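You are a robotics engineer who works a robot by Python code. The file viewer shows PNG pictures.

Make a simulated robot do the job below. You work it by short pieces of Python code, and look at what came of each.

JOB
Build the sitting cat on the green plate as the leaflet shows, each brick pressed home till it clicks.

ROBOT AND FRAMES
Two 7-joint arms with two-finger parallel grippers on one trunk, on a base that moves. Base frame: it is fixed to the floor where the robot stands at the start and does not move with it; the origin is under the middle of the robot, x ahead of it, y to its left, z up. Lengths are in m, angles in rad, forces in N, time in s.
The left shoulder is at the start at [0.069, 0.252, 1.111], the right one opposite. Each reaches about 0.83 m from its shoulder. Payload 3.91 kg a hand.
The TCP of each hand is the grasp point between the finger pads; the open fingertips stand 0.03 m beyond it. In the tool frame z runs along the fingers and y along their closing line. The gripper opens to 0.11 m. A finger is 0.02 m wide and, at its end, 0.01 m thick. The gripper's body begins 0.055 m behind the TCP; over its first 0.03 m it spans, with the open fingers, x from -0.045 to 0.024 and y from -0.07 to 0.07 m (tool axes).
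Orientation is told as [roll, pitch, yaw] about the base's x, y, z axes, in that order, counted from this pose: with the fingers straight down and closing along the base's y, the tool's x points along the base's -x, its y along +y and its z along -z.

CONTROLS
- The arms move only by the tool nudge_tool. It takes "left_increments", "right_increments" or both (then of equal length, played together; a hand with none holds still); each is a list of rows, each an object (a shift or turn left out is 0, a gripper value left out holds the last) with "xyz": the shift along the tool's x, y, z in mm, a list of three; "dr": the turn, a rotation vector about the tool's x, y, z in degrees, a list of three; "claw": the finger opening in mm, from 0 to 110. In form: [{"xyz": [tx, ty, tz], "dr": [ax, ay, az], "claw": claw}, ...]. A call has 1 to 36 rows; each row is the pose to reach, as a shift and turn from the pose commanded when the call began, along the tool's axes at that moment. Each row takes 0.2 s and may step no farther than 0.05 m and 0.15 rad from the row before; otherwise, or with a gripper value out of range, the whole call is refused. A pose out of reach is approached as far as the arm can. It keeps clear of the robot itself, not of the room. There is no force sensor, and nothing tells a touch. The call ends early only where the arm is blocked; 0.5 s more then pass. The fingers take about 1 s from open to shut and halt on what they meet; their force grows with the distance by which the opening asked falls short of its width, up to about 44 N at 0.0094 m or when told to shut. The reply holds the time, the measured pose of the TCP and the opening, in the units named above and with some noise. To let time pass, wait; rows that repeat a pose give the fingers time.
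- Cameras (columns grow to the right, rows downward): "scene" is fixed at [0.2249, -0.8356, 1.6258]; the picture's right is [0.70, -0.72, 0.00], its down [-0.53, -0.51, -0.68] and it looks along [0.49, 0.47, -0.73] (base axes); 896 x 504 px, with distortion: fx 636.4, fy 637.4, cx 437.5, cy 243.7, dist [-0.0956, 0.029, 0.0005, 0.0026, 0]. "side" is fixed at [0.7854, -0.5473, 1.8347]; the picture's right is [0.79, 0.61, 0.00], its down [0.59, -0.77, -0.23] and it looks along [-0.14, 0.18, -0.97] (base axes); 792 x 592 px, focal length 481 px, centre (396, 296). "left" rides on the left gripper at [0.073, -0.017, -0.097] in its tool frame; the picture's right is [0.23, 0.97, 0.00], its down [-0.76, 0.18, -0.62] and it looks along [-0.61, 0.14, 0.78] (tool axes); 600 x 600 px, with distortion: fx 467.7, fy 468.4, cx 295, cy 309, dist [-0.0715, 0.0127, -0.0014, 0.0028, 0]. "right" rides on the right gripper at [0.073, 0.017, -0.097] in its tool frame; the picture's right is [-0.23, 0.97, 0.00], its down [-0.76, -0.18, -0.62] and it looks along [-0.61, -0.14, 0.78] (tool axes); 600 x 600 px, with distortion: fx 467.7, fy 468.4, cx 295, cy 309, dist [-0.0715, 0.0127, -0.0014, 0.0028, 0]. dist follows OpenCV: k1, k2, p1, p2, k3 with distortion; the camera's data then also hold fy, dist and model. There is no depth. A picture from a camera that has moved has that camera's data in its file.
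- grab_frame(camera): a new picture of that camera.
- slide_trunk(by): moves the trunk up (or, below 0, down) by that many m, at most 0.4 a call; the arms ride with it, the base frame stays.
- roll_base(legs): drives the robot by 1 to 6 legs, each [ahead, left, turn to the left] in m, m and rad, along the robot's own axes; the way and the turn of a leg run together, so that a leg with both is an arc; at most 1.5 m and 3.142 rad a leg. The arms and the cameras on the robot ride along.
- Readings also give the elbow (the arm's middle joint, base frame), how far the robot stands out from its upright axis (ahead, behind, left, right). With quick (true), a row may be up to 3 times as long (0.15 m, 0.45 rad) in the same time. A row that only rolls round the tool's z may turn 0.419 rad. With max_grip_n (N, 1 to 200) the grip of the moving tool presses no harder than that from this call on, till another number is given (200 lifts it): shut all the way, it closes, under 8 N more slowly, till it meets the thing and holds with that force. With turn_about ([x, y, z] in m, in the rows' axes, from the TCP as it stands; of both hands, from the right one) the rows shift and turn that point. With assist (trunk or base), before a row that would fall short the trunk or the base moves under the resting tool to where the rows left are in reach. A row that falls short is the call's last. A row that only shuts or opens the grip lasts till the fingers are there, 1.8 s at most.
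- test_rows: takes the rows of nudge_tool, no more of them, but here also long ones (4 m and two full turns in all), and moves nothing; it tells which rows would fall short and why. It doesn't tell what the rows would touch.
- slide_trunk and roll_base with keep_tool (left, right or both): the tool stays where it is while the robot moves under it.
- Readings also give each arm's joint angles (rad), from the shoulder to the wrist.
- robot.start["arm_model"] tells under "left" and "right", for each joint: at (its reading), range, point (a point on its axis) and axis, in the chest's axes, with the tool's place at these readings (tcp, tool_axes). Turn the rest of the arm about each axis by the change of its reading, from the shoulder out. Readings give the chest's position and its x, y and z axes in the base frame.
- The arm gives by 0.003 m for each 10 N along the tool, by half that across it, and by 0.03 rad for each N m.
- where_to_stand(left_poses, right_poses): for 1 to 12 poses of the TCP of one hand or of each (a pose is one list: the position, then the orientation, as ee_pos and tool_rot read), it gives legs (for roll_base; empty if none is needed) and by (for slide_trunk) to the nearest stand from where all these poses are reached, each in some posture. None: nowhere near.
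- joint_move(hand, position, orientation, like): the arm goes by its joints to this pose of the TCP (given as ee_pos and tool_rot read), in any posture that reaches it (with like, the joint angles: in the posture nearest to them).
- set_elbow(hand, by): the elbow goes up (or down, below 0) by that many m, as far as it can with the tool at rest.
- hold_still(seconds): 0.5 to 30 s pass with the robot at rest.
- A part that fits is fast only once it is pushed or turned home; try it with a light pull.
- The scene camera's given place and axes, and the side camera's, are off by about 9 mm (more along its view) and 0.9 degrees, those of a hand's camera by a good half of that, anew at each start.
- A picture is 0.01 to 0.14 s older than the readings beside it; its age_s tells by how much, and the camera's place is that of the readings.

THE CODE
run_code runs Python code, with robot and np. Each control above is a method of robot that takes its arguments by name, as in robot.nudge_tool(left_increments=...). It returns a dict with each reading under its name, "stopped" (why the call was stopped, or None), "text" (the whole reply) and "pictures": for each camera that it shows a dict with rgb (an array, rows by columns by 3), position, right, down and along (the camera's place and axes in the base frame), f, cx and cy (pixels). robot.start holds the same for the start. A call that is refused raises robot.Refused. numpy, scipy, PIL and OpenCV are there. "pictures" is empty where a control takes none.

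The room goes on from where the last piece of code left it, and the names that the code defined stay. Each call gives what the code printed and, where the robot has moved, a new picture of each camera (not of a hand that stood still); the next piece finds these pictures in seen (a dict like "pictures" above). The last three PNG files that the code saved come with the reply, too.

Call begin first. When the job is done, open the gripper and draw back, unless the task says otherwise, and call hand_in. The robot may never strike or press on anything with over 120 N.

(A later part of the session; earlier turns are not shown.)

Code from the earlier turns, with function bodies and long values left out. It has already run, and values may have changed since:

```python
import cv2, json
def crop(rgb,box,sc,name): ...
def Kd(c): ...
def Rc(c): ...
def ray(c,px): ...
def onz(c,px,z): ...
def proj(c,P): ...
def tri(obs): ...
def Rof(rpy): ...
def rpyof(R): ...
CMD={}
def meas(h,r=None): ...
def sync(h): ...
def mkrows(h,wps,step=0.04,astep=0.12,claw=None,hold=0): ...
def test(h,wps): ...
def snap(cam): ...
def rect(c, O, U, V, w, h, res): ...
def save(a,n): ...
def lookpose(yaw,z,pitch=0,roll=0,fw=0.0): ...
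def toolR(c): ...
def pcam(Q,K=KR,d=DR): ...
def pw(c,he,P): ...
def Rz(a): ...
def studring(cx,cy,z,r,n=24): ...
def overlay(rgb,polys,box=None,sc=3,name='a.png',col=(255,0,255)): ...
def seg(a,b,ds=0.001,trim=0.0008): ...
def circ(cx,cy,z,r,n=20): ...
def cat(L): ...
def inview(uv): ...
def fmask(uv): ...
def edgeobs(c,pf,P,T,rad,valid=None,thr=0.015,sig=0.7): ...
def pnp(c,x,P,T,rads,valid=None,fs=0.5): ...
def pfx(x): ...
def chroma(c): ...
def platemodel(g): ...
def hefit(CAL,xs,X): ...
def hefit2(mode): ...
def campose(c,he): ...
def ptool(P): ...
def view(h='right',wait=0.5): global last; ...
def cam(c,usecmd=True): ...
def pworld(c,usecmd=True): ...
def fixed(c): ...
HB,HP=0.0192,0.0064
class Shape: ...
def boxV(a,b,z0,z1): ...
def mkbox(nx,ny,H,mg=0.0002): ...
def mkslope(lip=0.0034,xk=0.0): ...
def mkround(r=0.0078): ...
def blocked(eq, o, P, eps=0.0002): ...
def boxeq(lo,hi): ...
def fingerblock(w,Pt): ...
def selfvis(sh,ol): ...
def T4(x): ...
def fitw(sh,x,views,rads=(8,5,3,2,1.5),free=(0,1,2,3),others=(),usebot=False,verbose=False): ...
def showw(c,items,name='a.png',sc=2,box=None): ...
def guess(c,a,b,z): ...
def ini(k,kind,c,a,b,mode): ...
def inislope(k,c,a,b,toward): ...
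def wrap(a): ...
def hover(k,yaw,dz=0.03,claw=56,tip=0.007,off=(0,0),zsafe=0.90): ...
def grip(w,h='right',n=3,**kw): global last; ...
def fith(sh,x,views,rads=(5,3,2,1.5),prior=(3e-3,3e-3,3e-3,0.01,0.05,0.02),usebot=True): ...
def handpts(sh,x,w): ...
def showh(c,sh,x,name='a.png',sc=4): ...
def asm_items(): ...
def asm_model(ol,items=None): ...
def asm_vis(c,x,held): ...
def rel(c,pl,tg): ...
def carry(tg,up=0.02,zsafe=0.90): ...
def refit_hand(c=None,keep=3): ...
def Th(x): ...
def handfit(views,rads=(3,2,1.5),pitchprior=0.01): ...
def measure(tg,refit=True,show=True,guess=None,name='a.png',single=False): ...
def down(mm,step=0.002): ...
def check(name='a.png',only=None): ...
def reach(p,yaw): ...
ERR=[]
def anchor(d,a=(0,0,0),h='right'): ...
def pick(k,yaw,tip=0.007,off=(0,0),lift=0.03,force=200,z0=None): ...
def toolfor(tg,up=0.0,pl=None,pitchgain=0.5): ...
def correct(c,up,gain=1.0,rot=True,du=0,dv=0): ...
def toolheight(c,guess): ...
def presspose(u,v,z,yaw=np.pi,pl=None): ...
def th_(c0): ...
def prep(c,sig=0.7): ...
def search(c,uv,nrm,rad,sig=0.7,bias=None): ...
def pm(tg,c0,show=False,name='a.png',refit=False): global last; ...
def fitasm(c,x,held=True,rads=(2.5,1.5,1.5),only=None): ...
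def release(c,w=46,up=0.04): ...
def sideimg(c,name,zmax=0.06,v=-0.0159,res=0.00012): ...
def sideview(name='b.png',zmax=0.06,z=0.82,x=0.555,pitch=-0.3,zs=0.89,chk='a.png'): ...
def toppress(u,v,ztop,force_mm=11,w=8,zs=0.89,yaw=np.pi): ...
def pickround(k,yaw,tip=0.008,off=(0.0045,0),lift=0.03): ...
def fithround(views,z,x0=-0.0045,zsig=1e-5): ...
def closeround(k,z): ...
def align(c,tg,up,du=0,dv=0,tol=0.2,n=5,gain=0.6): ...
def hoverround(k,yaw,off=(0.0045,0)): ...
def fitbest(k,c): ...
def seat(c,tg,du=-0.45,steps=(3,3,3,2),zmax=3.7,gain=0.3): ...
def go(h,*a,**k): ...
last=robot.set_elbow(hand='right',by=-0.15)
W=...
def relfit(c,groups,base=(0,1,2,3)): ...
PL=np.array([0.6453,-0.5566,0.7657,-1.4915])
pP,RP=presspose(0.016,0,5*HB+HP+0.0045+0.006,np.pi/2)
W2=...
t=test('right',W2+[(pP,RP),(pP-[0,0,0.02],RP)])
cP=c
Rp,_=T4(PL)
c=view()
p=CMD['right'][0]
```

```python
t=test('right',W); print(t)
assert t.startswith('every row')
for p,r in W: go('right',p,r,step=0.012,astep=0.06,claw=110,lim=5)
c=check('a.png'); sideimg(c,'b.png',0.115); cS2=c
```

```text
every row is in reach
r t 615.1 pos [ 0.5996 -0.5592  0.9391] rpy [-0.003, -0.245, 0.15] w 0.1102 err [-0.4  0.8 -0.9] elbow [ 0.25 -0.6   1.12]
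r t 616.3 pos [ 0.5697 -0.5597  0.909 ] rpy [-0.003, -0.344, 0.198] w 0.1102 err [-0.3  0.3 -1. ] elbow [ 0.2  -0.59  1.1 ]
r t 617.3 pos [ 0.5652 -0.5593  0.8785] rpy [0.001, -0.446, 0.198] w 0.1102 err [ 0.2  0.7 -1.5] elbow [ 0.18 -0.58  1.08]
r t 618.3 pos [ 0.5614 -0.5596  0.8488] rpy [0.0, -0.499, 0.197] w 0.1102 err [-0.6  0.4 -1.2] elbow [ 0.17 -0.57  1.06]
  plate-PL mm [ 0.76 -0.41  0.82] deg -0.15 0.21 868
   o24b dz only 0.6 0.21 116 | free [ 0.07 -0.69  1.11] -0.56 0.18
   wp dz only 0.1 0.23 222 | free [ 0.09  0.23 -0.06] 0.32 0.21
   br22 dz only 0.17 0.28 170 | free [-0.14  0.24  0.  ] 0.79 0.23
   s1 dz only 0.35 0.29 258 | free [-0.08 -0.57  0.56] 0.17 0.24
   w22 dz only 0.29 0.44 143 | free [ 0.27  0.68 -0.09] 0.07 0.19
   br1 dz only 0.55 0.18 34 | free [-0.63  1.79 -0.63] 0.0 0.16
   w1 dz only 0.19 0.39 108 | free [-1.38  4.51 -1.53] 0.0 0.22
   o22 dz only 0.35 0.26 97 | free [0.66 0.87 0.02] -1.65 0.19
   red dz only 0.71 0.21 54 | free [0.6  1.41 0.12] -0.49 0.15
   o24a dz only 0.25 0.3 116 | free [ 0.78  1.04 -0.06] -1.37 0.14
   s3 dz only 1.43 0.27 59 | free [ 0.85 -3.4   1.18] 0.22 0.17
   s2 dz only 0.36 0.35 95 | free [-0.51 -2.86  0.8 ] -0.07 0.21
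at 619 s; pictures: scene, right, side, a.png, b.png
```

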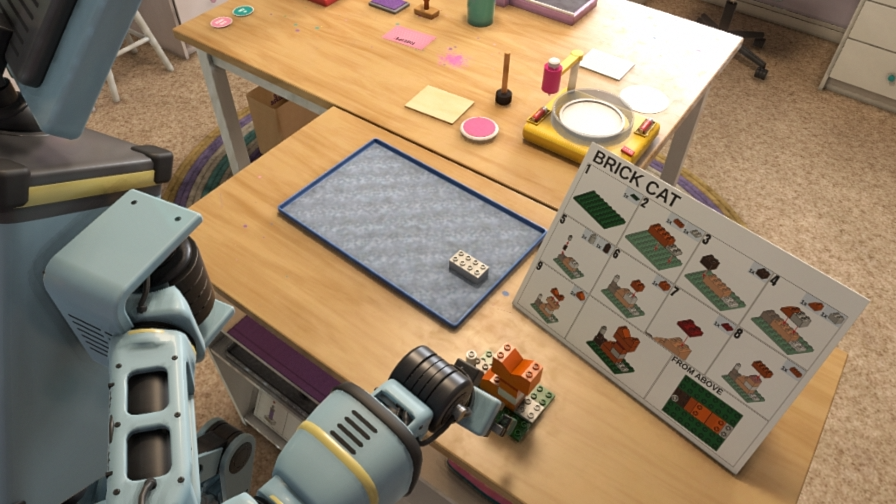

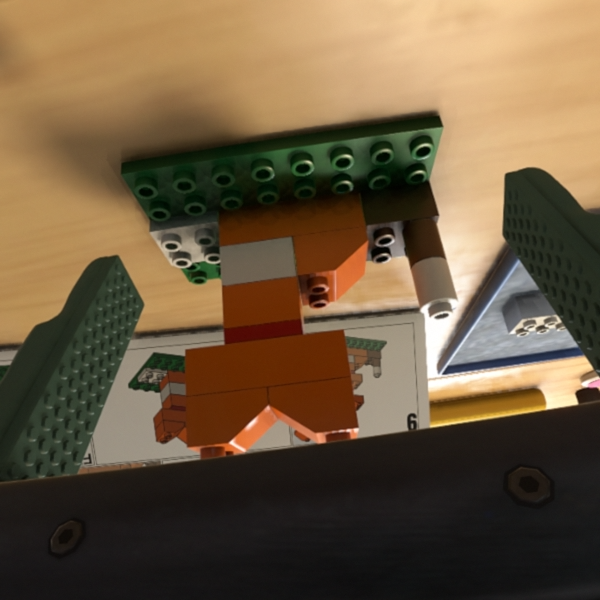

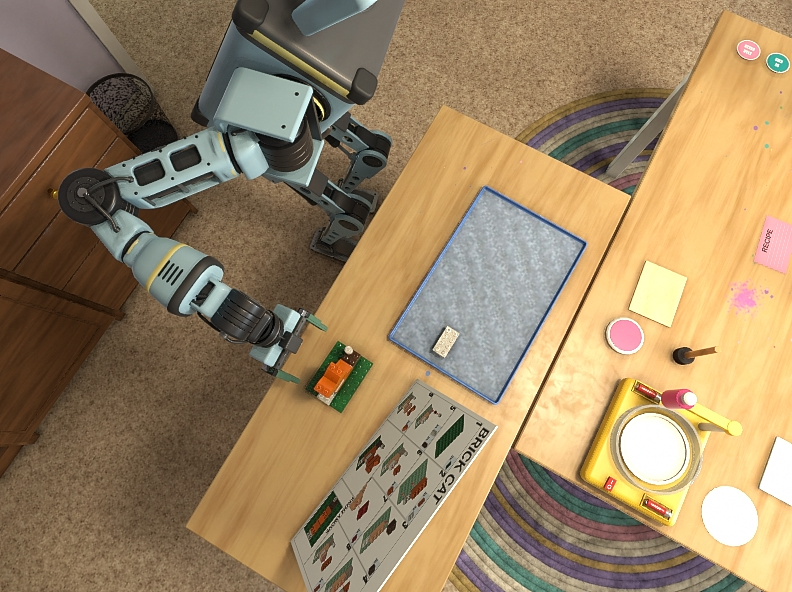

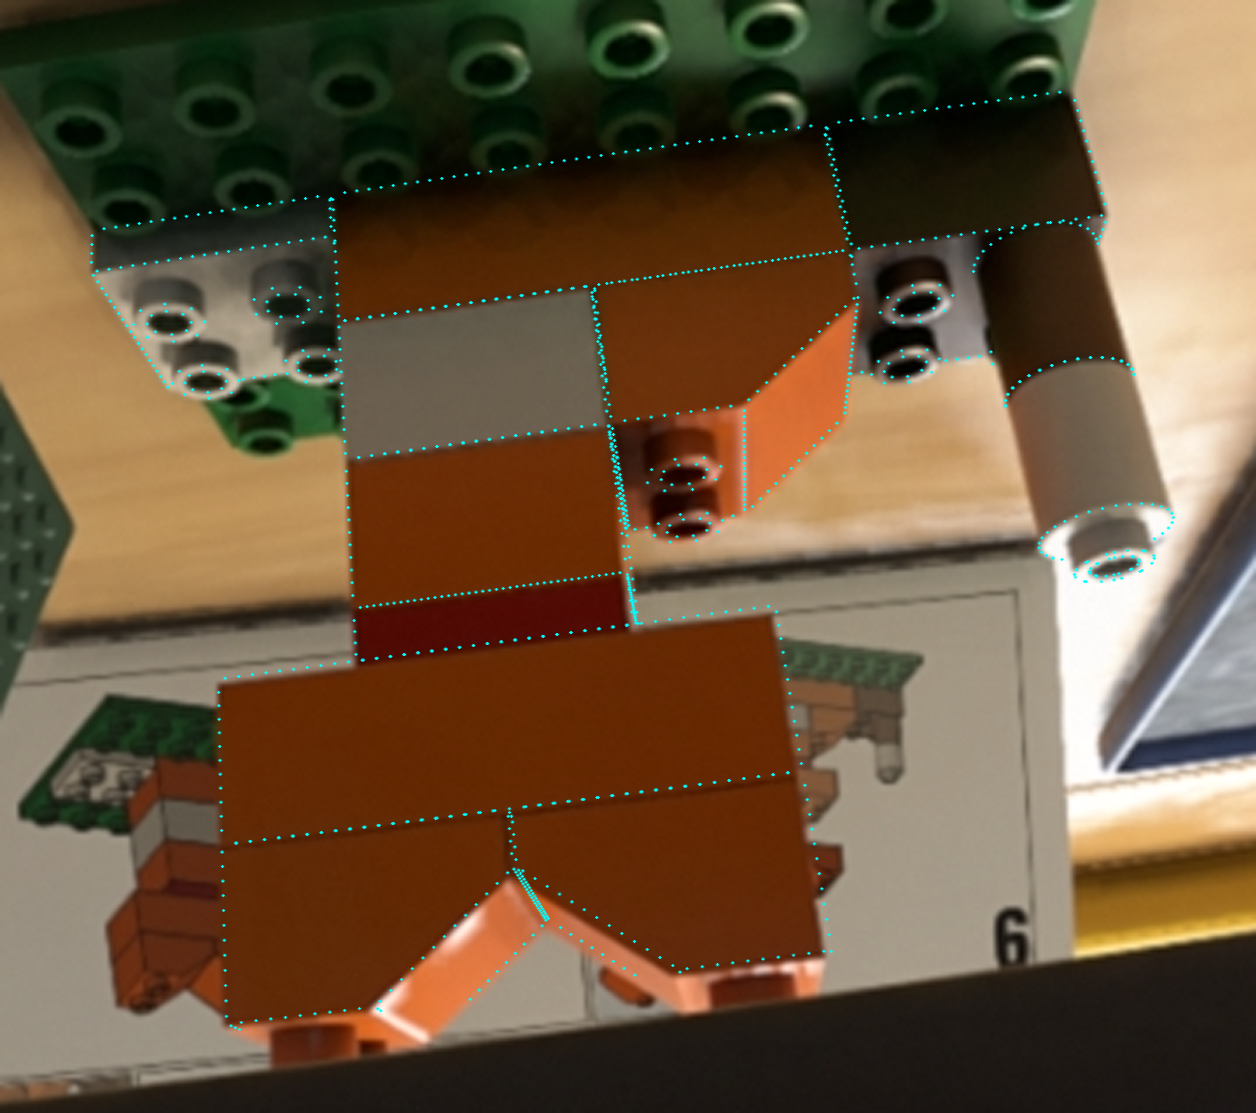

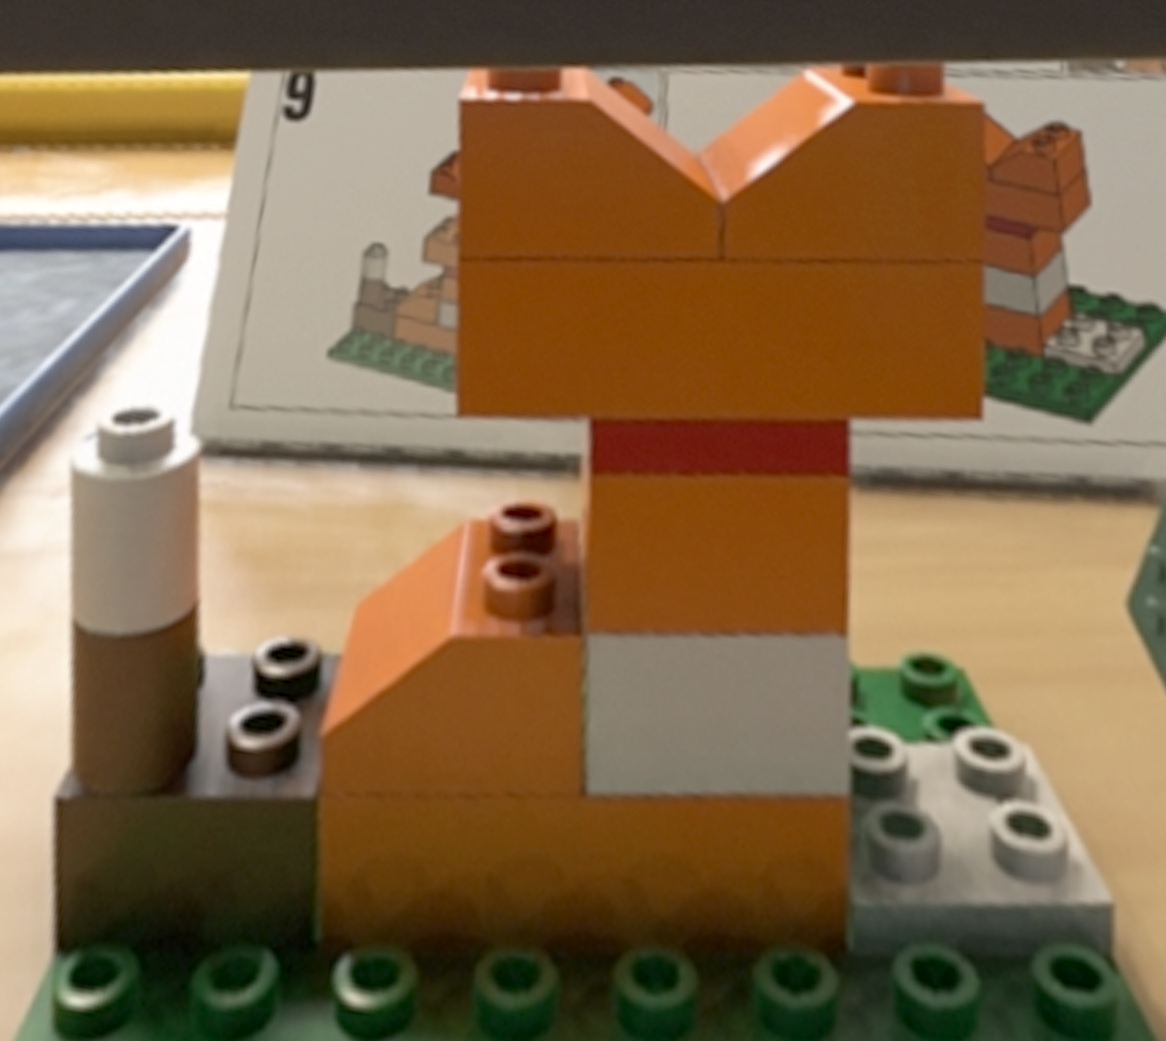

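```python
PL=np.array([0.6455,-0.5567,0.7660,-1.4925])
pE,RE=presspose(-0.002,0,4*HB+HP+0.003,np.pi); print(pE,rpyof(RE))
W3=[((0.565,-0.56,0.88),(0,-0.45,0.2)),((0.57,-0.56,0.91),(0,-0.35,0.2)),((0.60,-0.56,0.94),(0,-0.25,0.15)),((pE[0],pE[1],0.94),(0,0,0.1)),((pE[0],pE[1],0.94),(0,0,0.9)),((pE[0],pE[1],0.94),RE)]
t=test('right',W3+[(pE,RE),(pE+[0,-0.036,0.05],RE),(pE+[0,-0.036,0],RE)]); print(t)
assert t.startswith('every row')
for p,r in W3: go('right',p,r,step=0.012,astep=0.08,lim=5)
grip(56)
go('right',pE+[0,0,0.028],RE,step=0.008,lim=4,hold=1)
c=view(); tip=toolheight(c,PL); cE=c
```

```text
[ 0.6453 -0.5547  0.8822] [0.     0.     1.6491]
every row is in reach
r t 619.9 pos [ 0.5656 -0.5585  0.88  ] rpy [0.001, -0.447, 0.199] w 0.1102 err [0.6 1.5 0. ] elbow [ 0.18 -0.57  1.08]
r t 620.8 pos [ 0.5688 -0.5586  0.9114] rpy [0.004, -0.35, 0.197] w 0.1102 err [-1.2  1.4  1.4] elbow [ 0.2  -0.58  1.09]
r t 621.9 pos [ 0.6003 -0.5594  0.9408] rpy [0.003, -0.247, 0.149] w 0.1102 err [0.3 0.6 0.8] elbow [ 0.24 -0.6   1.12]
r t 623.2 pos [ 0.6454 -0.5547  0.9391] rpy [0.001, 0.009, 0.104] w 0.1102 err [ 0.1  0.  -0.9] elbow [ 0.34 -0.61  1.12]
r t 625.4 pos [ 0.6451 -0.5539  0.939 ] rpy [0.001, 0.005, 0.9] w 0.1102 err [-0.2  0.8 -1. ] elbow [ 0.34 -0.61  1.11]
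r t 627.7 pos [ 0.645  -0.5537  0.939 ] rpy [0.005, 0.002, 1.647] w 0.1102 err [-0.3  1.  -1. ] elbow [ 0.34 -0.61  1.11]
grip 0.0562 None
r t 630.3 pos [ 0.6455 -0.5545  0.9105] rpy [0.005, 0.002, 1.649] w 0.0562 err [0.2 0.2 0.3] elbow [ 0.34 -0.61  1.11]
  tip in plate frame mm [ -1.89  -0.2  113.61] plate-PL [0.04 0.02 0.59] 0.41 1732
at 631 s; pictures: scene, right, side
```

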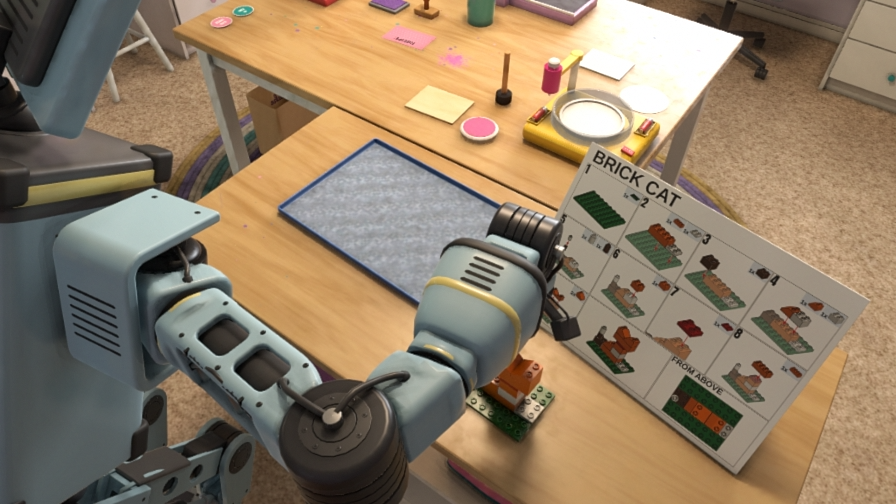

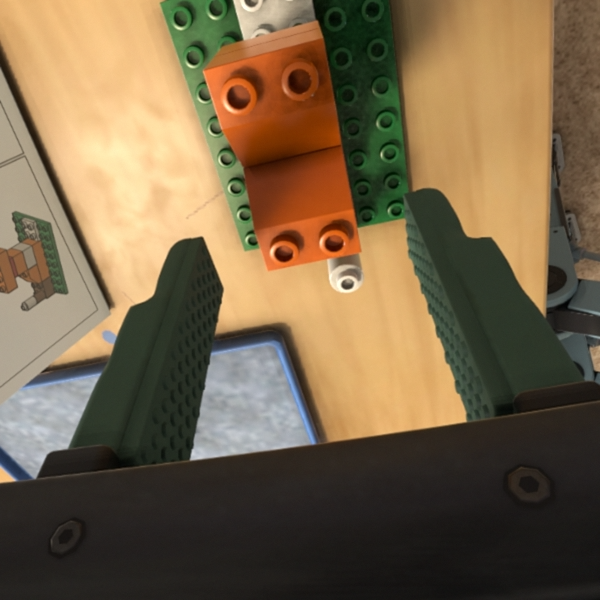

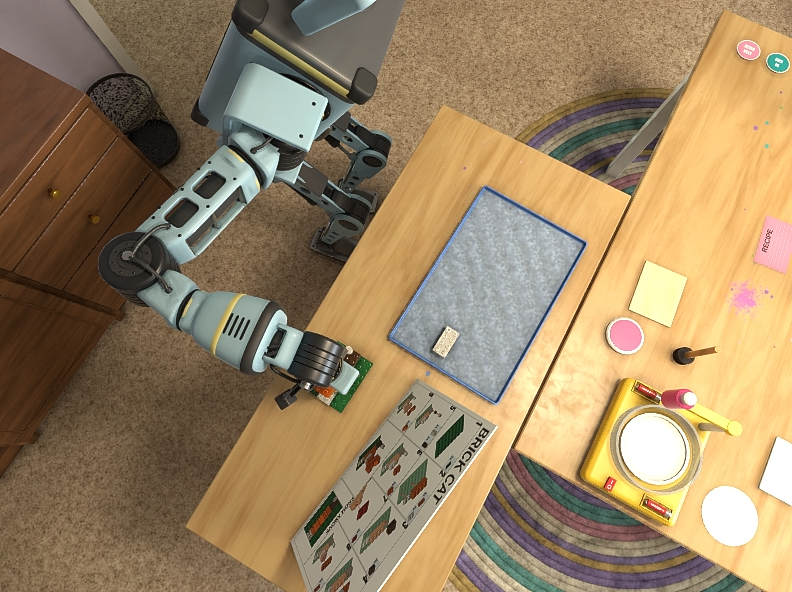

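```python
def pulltest(tip,nm):
    Rp,_=T4(PL)
    go('right',CMD['right'][0]+Rp@np.array([0,-tip[1]*0.7,4*HB+HP+0.003-tip[2]]),step=0.005,lim=4,hold=1)
    global last
    last=robot.nudge_tool(right_increments=[{'claw':w} for w in (48,42,38,35,32,29,26,26,26)]); print('w',last['right_grip_width'])
    c0=view(); t0=toolheight(c0,PL)
    go('right',CMD['right'][0]+[0,0,0.005],step=0.0015,lim=6,hold=1)
    c1=view(); t1=toolheight(c1,c0['pl']+[0,0,0.003,0])
    save(np.hstack([cv2.resize(c['rgb'][0:400,100:480],None,fx=2,fy=2,interpolation=cv2.INTER_CUBIC) for c in (c0,c1)]),nm)
    go('right',CMD['right'][0]-[0,0,0.005],step=0.0015,lim=6,hold=1)
    c2=view(); toolheight(c2,c0['pl'])
    return c2
c=pulltest(tip,'a.png')
```

```text
r t 632.3 pos [ 0.6452 -0.553   0.8829] rpy [0.005, 0.002, 1.649] w 0.0562 err [-0.3  1.7  0.1] elbow [ 0.34 -0.61  1.11]
w 0.031
  tip in plate frame mm [-2.03  0.04 85.97] plate-PL [-0.03 -0.14  0.82] 0.39 1490
r t 636.3 pos [ 0.6451 -0.5537  0.8874] rpy [0.005, 0.002, 1.649] w 0.031 err [-0.4  1.  -0.4] elbow [ 0.34 -0.61  1.11]
  tip in plate frame mm [-2.06  0.07 85.92] plate-PL [-0.06 -0.16  5.87] 0.37 1491
r t 637.9 pos [ 0.646  -0.5538  0.8828] rpy [0.005, 0.002, 1.649] w 0.031 err [0.5 0.9 0. ] elbow [ 0.35 -0.61  1.11]
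  tip in plate frame mm [-2.02 -0.02 85.99] plate-PL [ 0.05 -0.12  0.81] 0.38 1507
at 638 s; pictures: scene, right, side, a.png
```

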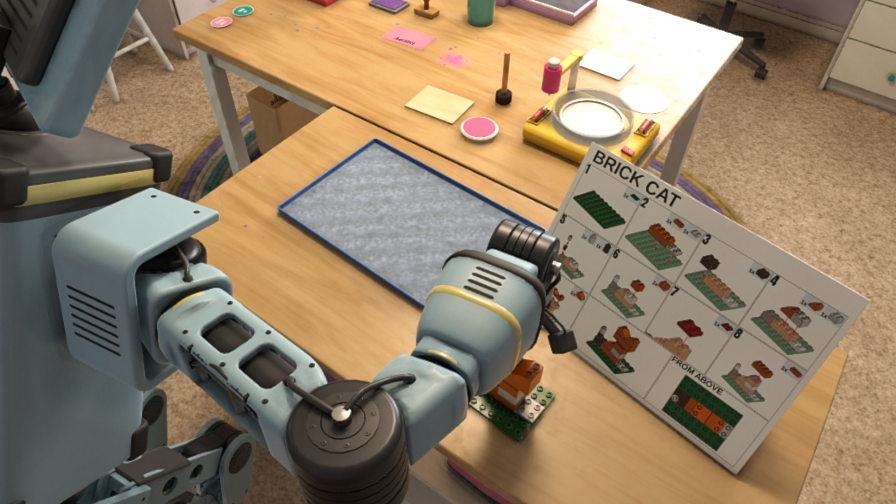

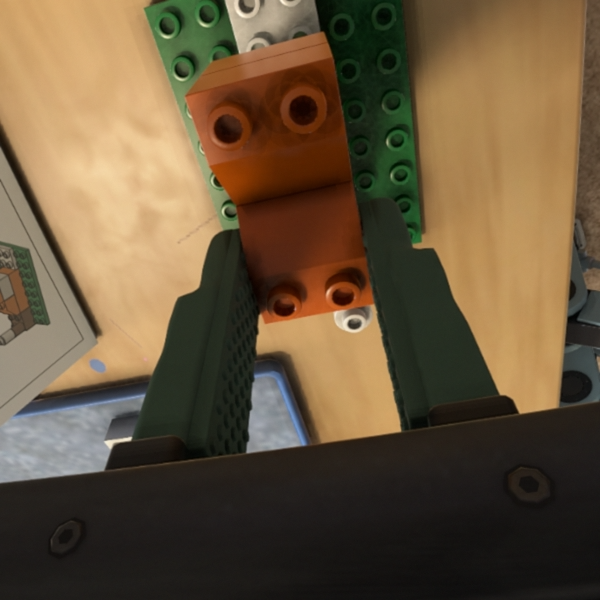

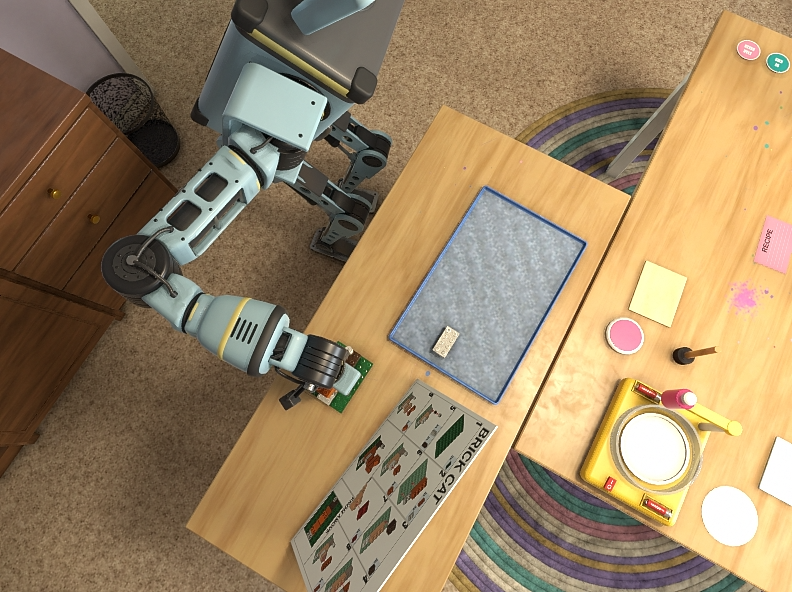

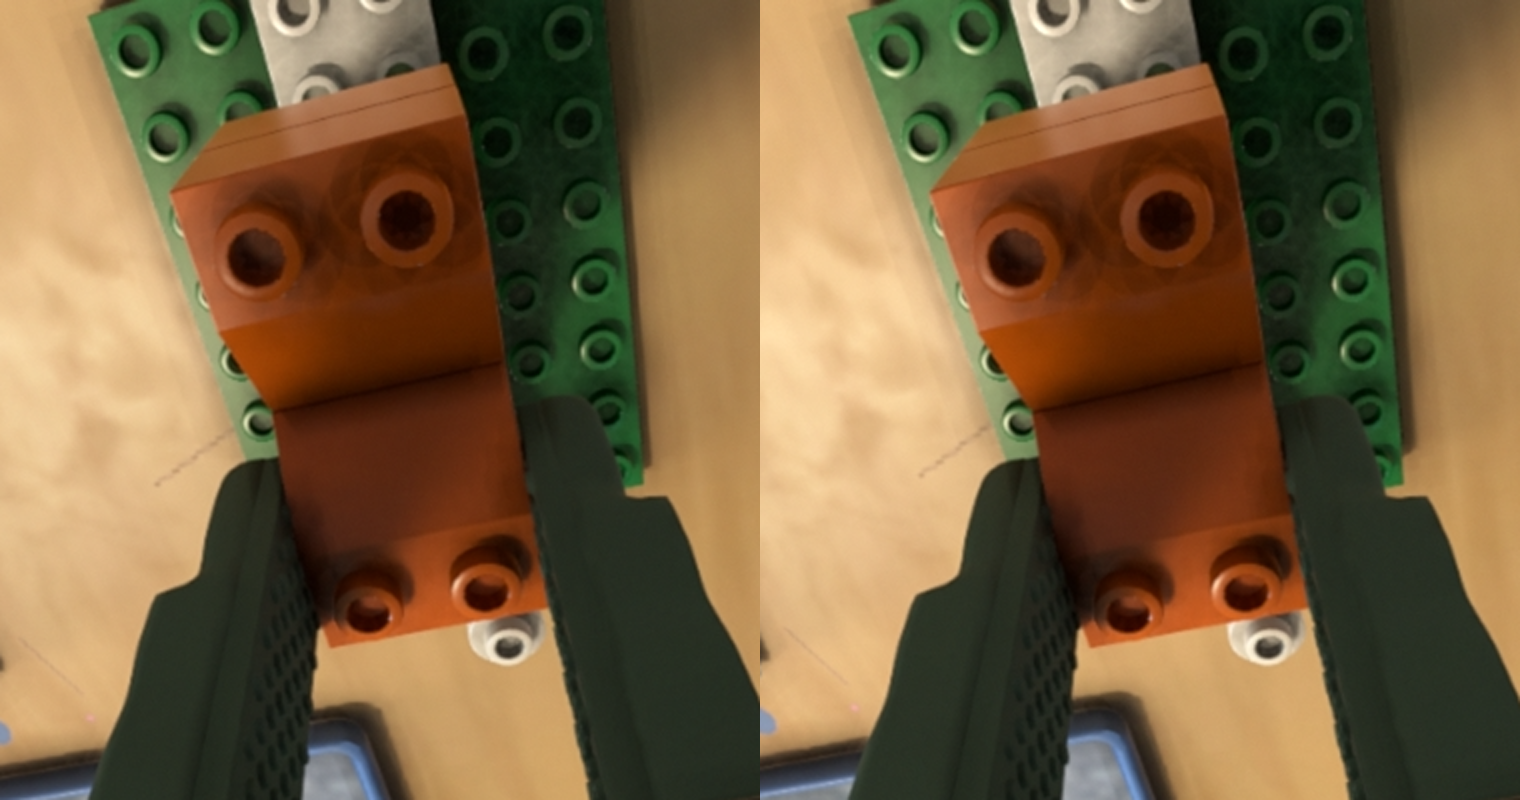

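```python
down(0.5)
last=robot.nudge_tool(right_increments=[{'claw':w} for w in (30,33,38,46,56,56,56)]); print(last['right_grip_width'])
Rp,_=T4(PL)
go('right',CMD['right'][0]+[0,0,0.006],step=0.005,lim=4)
go('right',CMD['right'][0]+Rp@np.array([0.034,0,0]),step=0.008,lim=4,hold=1)
c=view(); tip=toolheight(c,PL)
assert abs(tip[0]-0.032)<0.002 and abs(tip[1])<0.0015
c=pulltest(tip,'a.png')
```

```text
r t 638.9 pos [ 0.646  -0.5538  0.8828] rpy [0.005, 0.002, 1.649] w 0.031 err [0.5 0.9 0.5] elbow [ 0.35 -0.61  1.11]
0.0561
r t 641.8 pos [ 0.6456 -0.5551  0.8879] rpy [0.005, 0.002, 1.649] w 0.0561 err [ 0.1 -0.4 -0.4] elbow [ 0.34 -0.61  1.11]
r t 643.2 pos [ 0.6483 -0.5882  0.8872] rpy [0.005, 0.002, 1.649] w 0.0561 err [ 0.2  0.4 -1.1] elbow [ 0.34 -0.61  1.11]
  tip in plate frame mm [32.82 -0.45 91.96] plate-PL [0.32 0.77 0.33] 0.28 2031
r t 644.4 pos [ 0.6476 -0.5882  0.8828] rpy [0.007, 0.002, 1.649] w 0.0561 err [-0.9  0.4  0.3] elbow [ 0.34 -0.61  1.11]
w 0.0312
  tip in plate frame mm [32.78  0.1  86.14] plate-PL [0.33 0.72 0.39] 0.33 1729
r t 648.4 pos [ 0.6487 -0.5875  0.8864] rpy [0.007, 0.004, 1.649] w 0.0312 err [ 0.2  1.1 -1.1] elbow [ 0.34 -0.61  1.11]
  tip in plate frame mm [32.62  0.15 85.97] plate-PL [0.27 0.51 5.56] 0.33 1755
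r t 650.0 pos [ 0.6485 -0.5887  0.8829] rpy [0.007, 0.004, 1.649] w 0.0312 err [ 0.  -0.1  0.4] elbow [ 0.35 -0.61  1.11]
  tip in plate frame mm [32.72  0.03 86.08] plate-PL [0.41 0.66 0.44] 0.32 1750
at 651 s; pictures: scene, right, side, a.png
```

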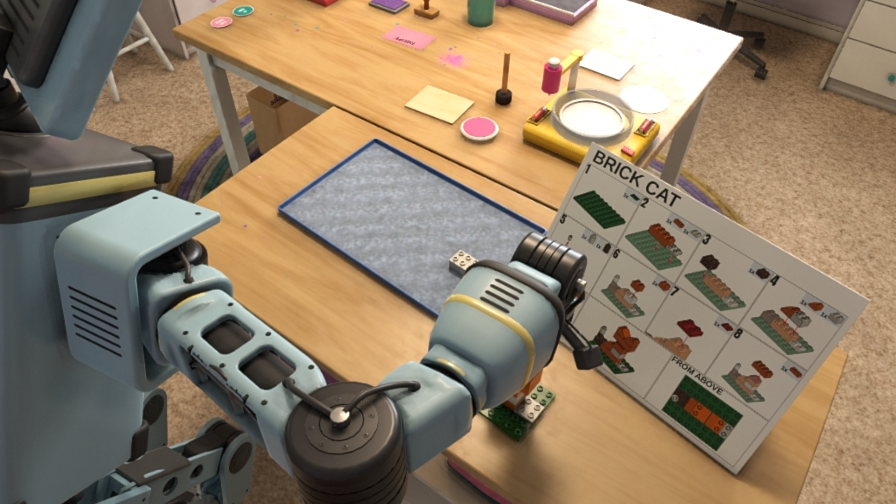

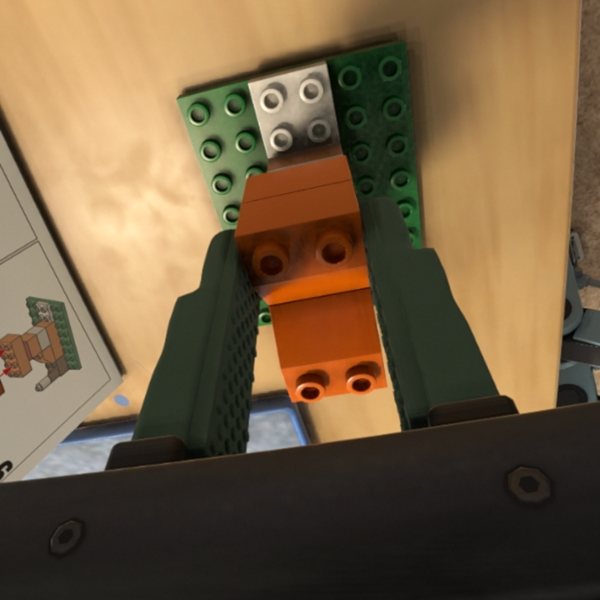

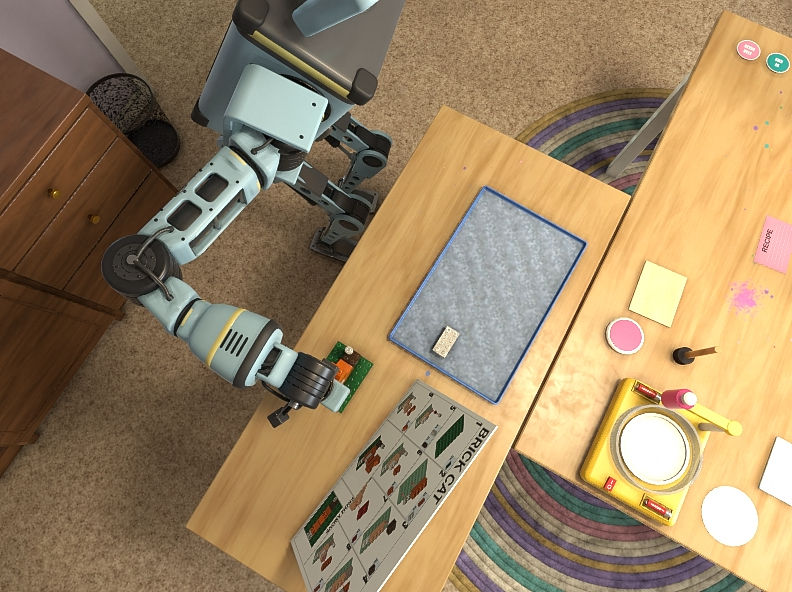

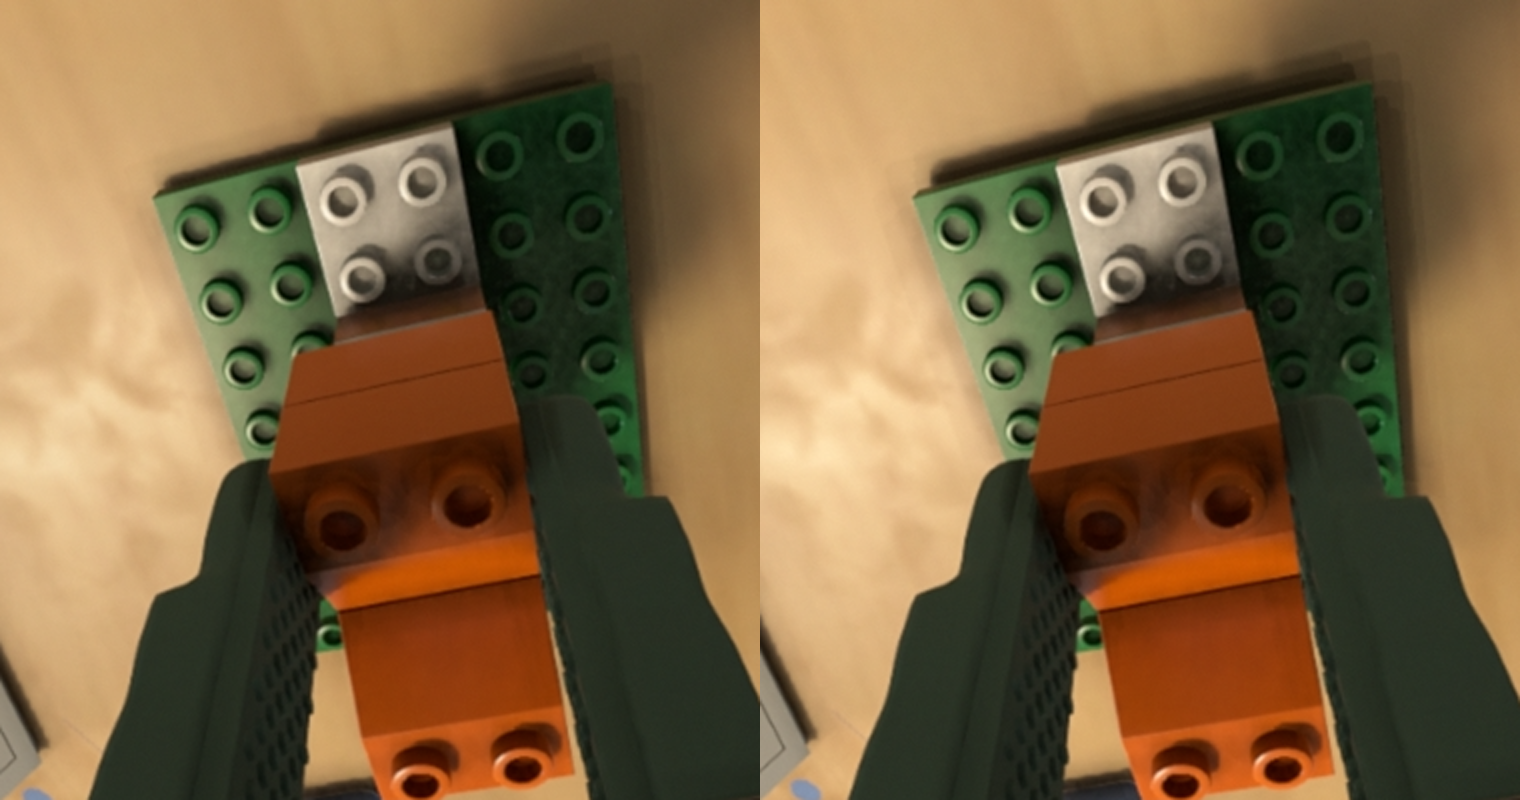

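```python
down(0.5)
last=robot.nudge_tool(right_increments=[{'claw':w} for w in (30,33,38,46,56,66,66)]); print(last['right_grip_width'])
p=CMD['right'][0].copy()
W4=[((p[0],p[1],0.94),RE),((0.64,-0.57,0.94),(0,0,0.9)),((0.63,-0.565,0.94),(0,0,0.15))]
t=test('right',W4+W); print(t)
assert t.startswith('every row')
for p,r in W4: go('right',p,r,step=0.01,astep=0.08,lim=5)
for i,(p,r) in enumerate(W):
    go('right',p,r,step=0.012,astep=0.06,claw=110,lim=5)
    if i==0: cT=view(); save(cv2.resize(cT['rgb'][::-1,::-1].copy(),None,fx=2.4,fy=2.4,interpolation=cv2.INTER_CUBIC),'c.png')
c=check('a.png'); sideimg(c,'b.png',0.115); cS3=c
```

```text
r t 651.0 pos [ 0.6477 -0.5884  0.882 ] rpy [0.007, 0.004, 1.649] w 0.0312 err [-0.8  0.2 -0. ] elbow [ 0.34 -0.61  1.11]
0.0664
every row is in reach
r t 655.1 pos [ 0.6486 -0.5884  0.9393] rpy [0.005, 0.002, 1.649] w 0.0664 err [ 0.1  0.2 -0.7] elbow [ 0.34 -0.61  1.11]
r t 657.6 pos [ 0.6401 -0.5707  0.9404] rpy [0.0, 0.006, 0.9] w 0.0664 err [ 0.1 -0.7  0.4] elbow [ 0.34 -0.61  1.12]
r t 660.0 pos [ 0.6309 -0.5645  0.9403] rpy [-0.001, 0.006, 0.153] w 0.0664 err [0.9 0.5 0.3] elbow [ 0.33 -0.6   1.13]
r t 661.4 pos [ 0.5997 -0.5592  0.9384] rpy [-0.002, -0.249, 0.152] w 0.11 err [-0.3  0.8 -1.6] elbow [ 0.25 -0.6   1.12]
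r t 663.0 pos [ 0.5712 -0.5594  0.9087] rpy [-0.005, -0.348, 0.206] w 0.11 err [ 1.2  0.6 -1.3] elbow [ 0.2  -0.58  1.11]
r t 664.0 pos [ 0.566  -0.5586  0.88  ] rpy [0.0, -0.444, 0.204] w 0.11 err [1.  1.4 0. ] elbow [ 0.18 -0.58  1.08]
r t 665.1 pos [ 0.5615 -0.5592  0.8496] rpy [0.004, -0.498, 0.198] w 0.11 err [-0.5  0.8 -0.4] elbow [ 0.17 -0.57  1.07]
  plate-PL mm [-0.06  0.91 -0.11] deg -0.38 0.21 884
   o24b dz only 0.6 0.17 118 | free [ 0.02 -0.58  0.99] -0.21 0.19
   wp dz only 0.08 0.23 226 | free [ 0.05  0.16 -0.03] 0.13 0.21
   br22 dz only 0.17 0.28 170 | free [-0.12  0.33 -0.05] 0.57 0.24
   s1 dz only 0.34 0.32 276 | free [-0.15 -0.07  0.3 ] 0.08 0.26
   w22 dz only 0.3 0.47 146 | free [ 0.26  0.82 -0.16] -0.23 0.19
   br1 dz only 0.56 0.18 35 | free [-0.64  1.6  -0.39] 0.0 0.22
   w1 dz only 0.21 0.33 110 | free [-0.93  2.75 -0.88] 0.0 0.26
   o22 dz only 0.39 0.54 119 | free [ 4.47 -2.92  3.33] -18.05 0.16
   red dz only 0.75 0.2 54 | free [-0.6  -0.52  1.47] 3.56 0.21
   o24a dz only 0.23 0.22 118 | free [ 0.75  1.12 -0.05] -1.38 0.13
   s3 dz only 1.42 0.27 66 | free [ 0.83 -2.67  1.1 ] 0.52 0.18
   s2 dz only 0.4 0.33 112 | free [0.85 2.77 0.18] 0.28 0.23
at 666 s; pictures: scene, right, side, c.png, a.png, b.png
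```

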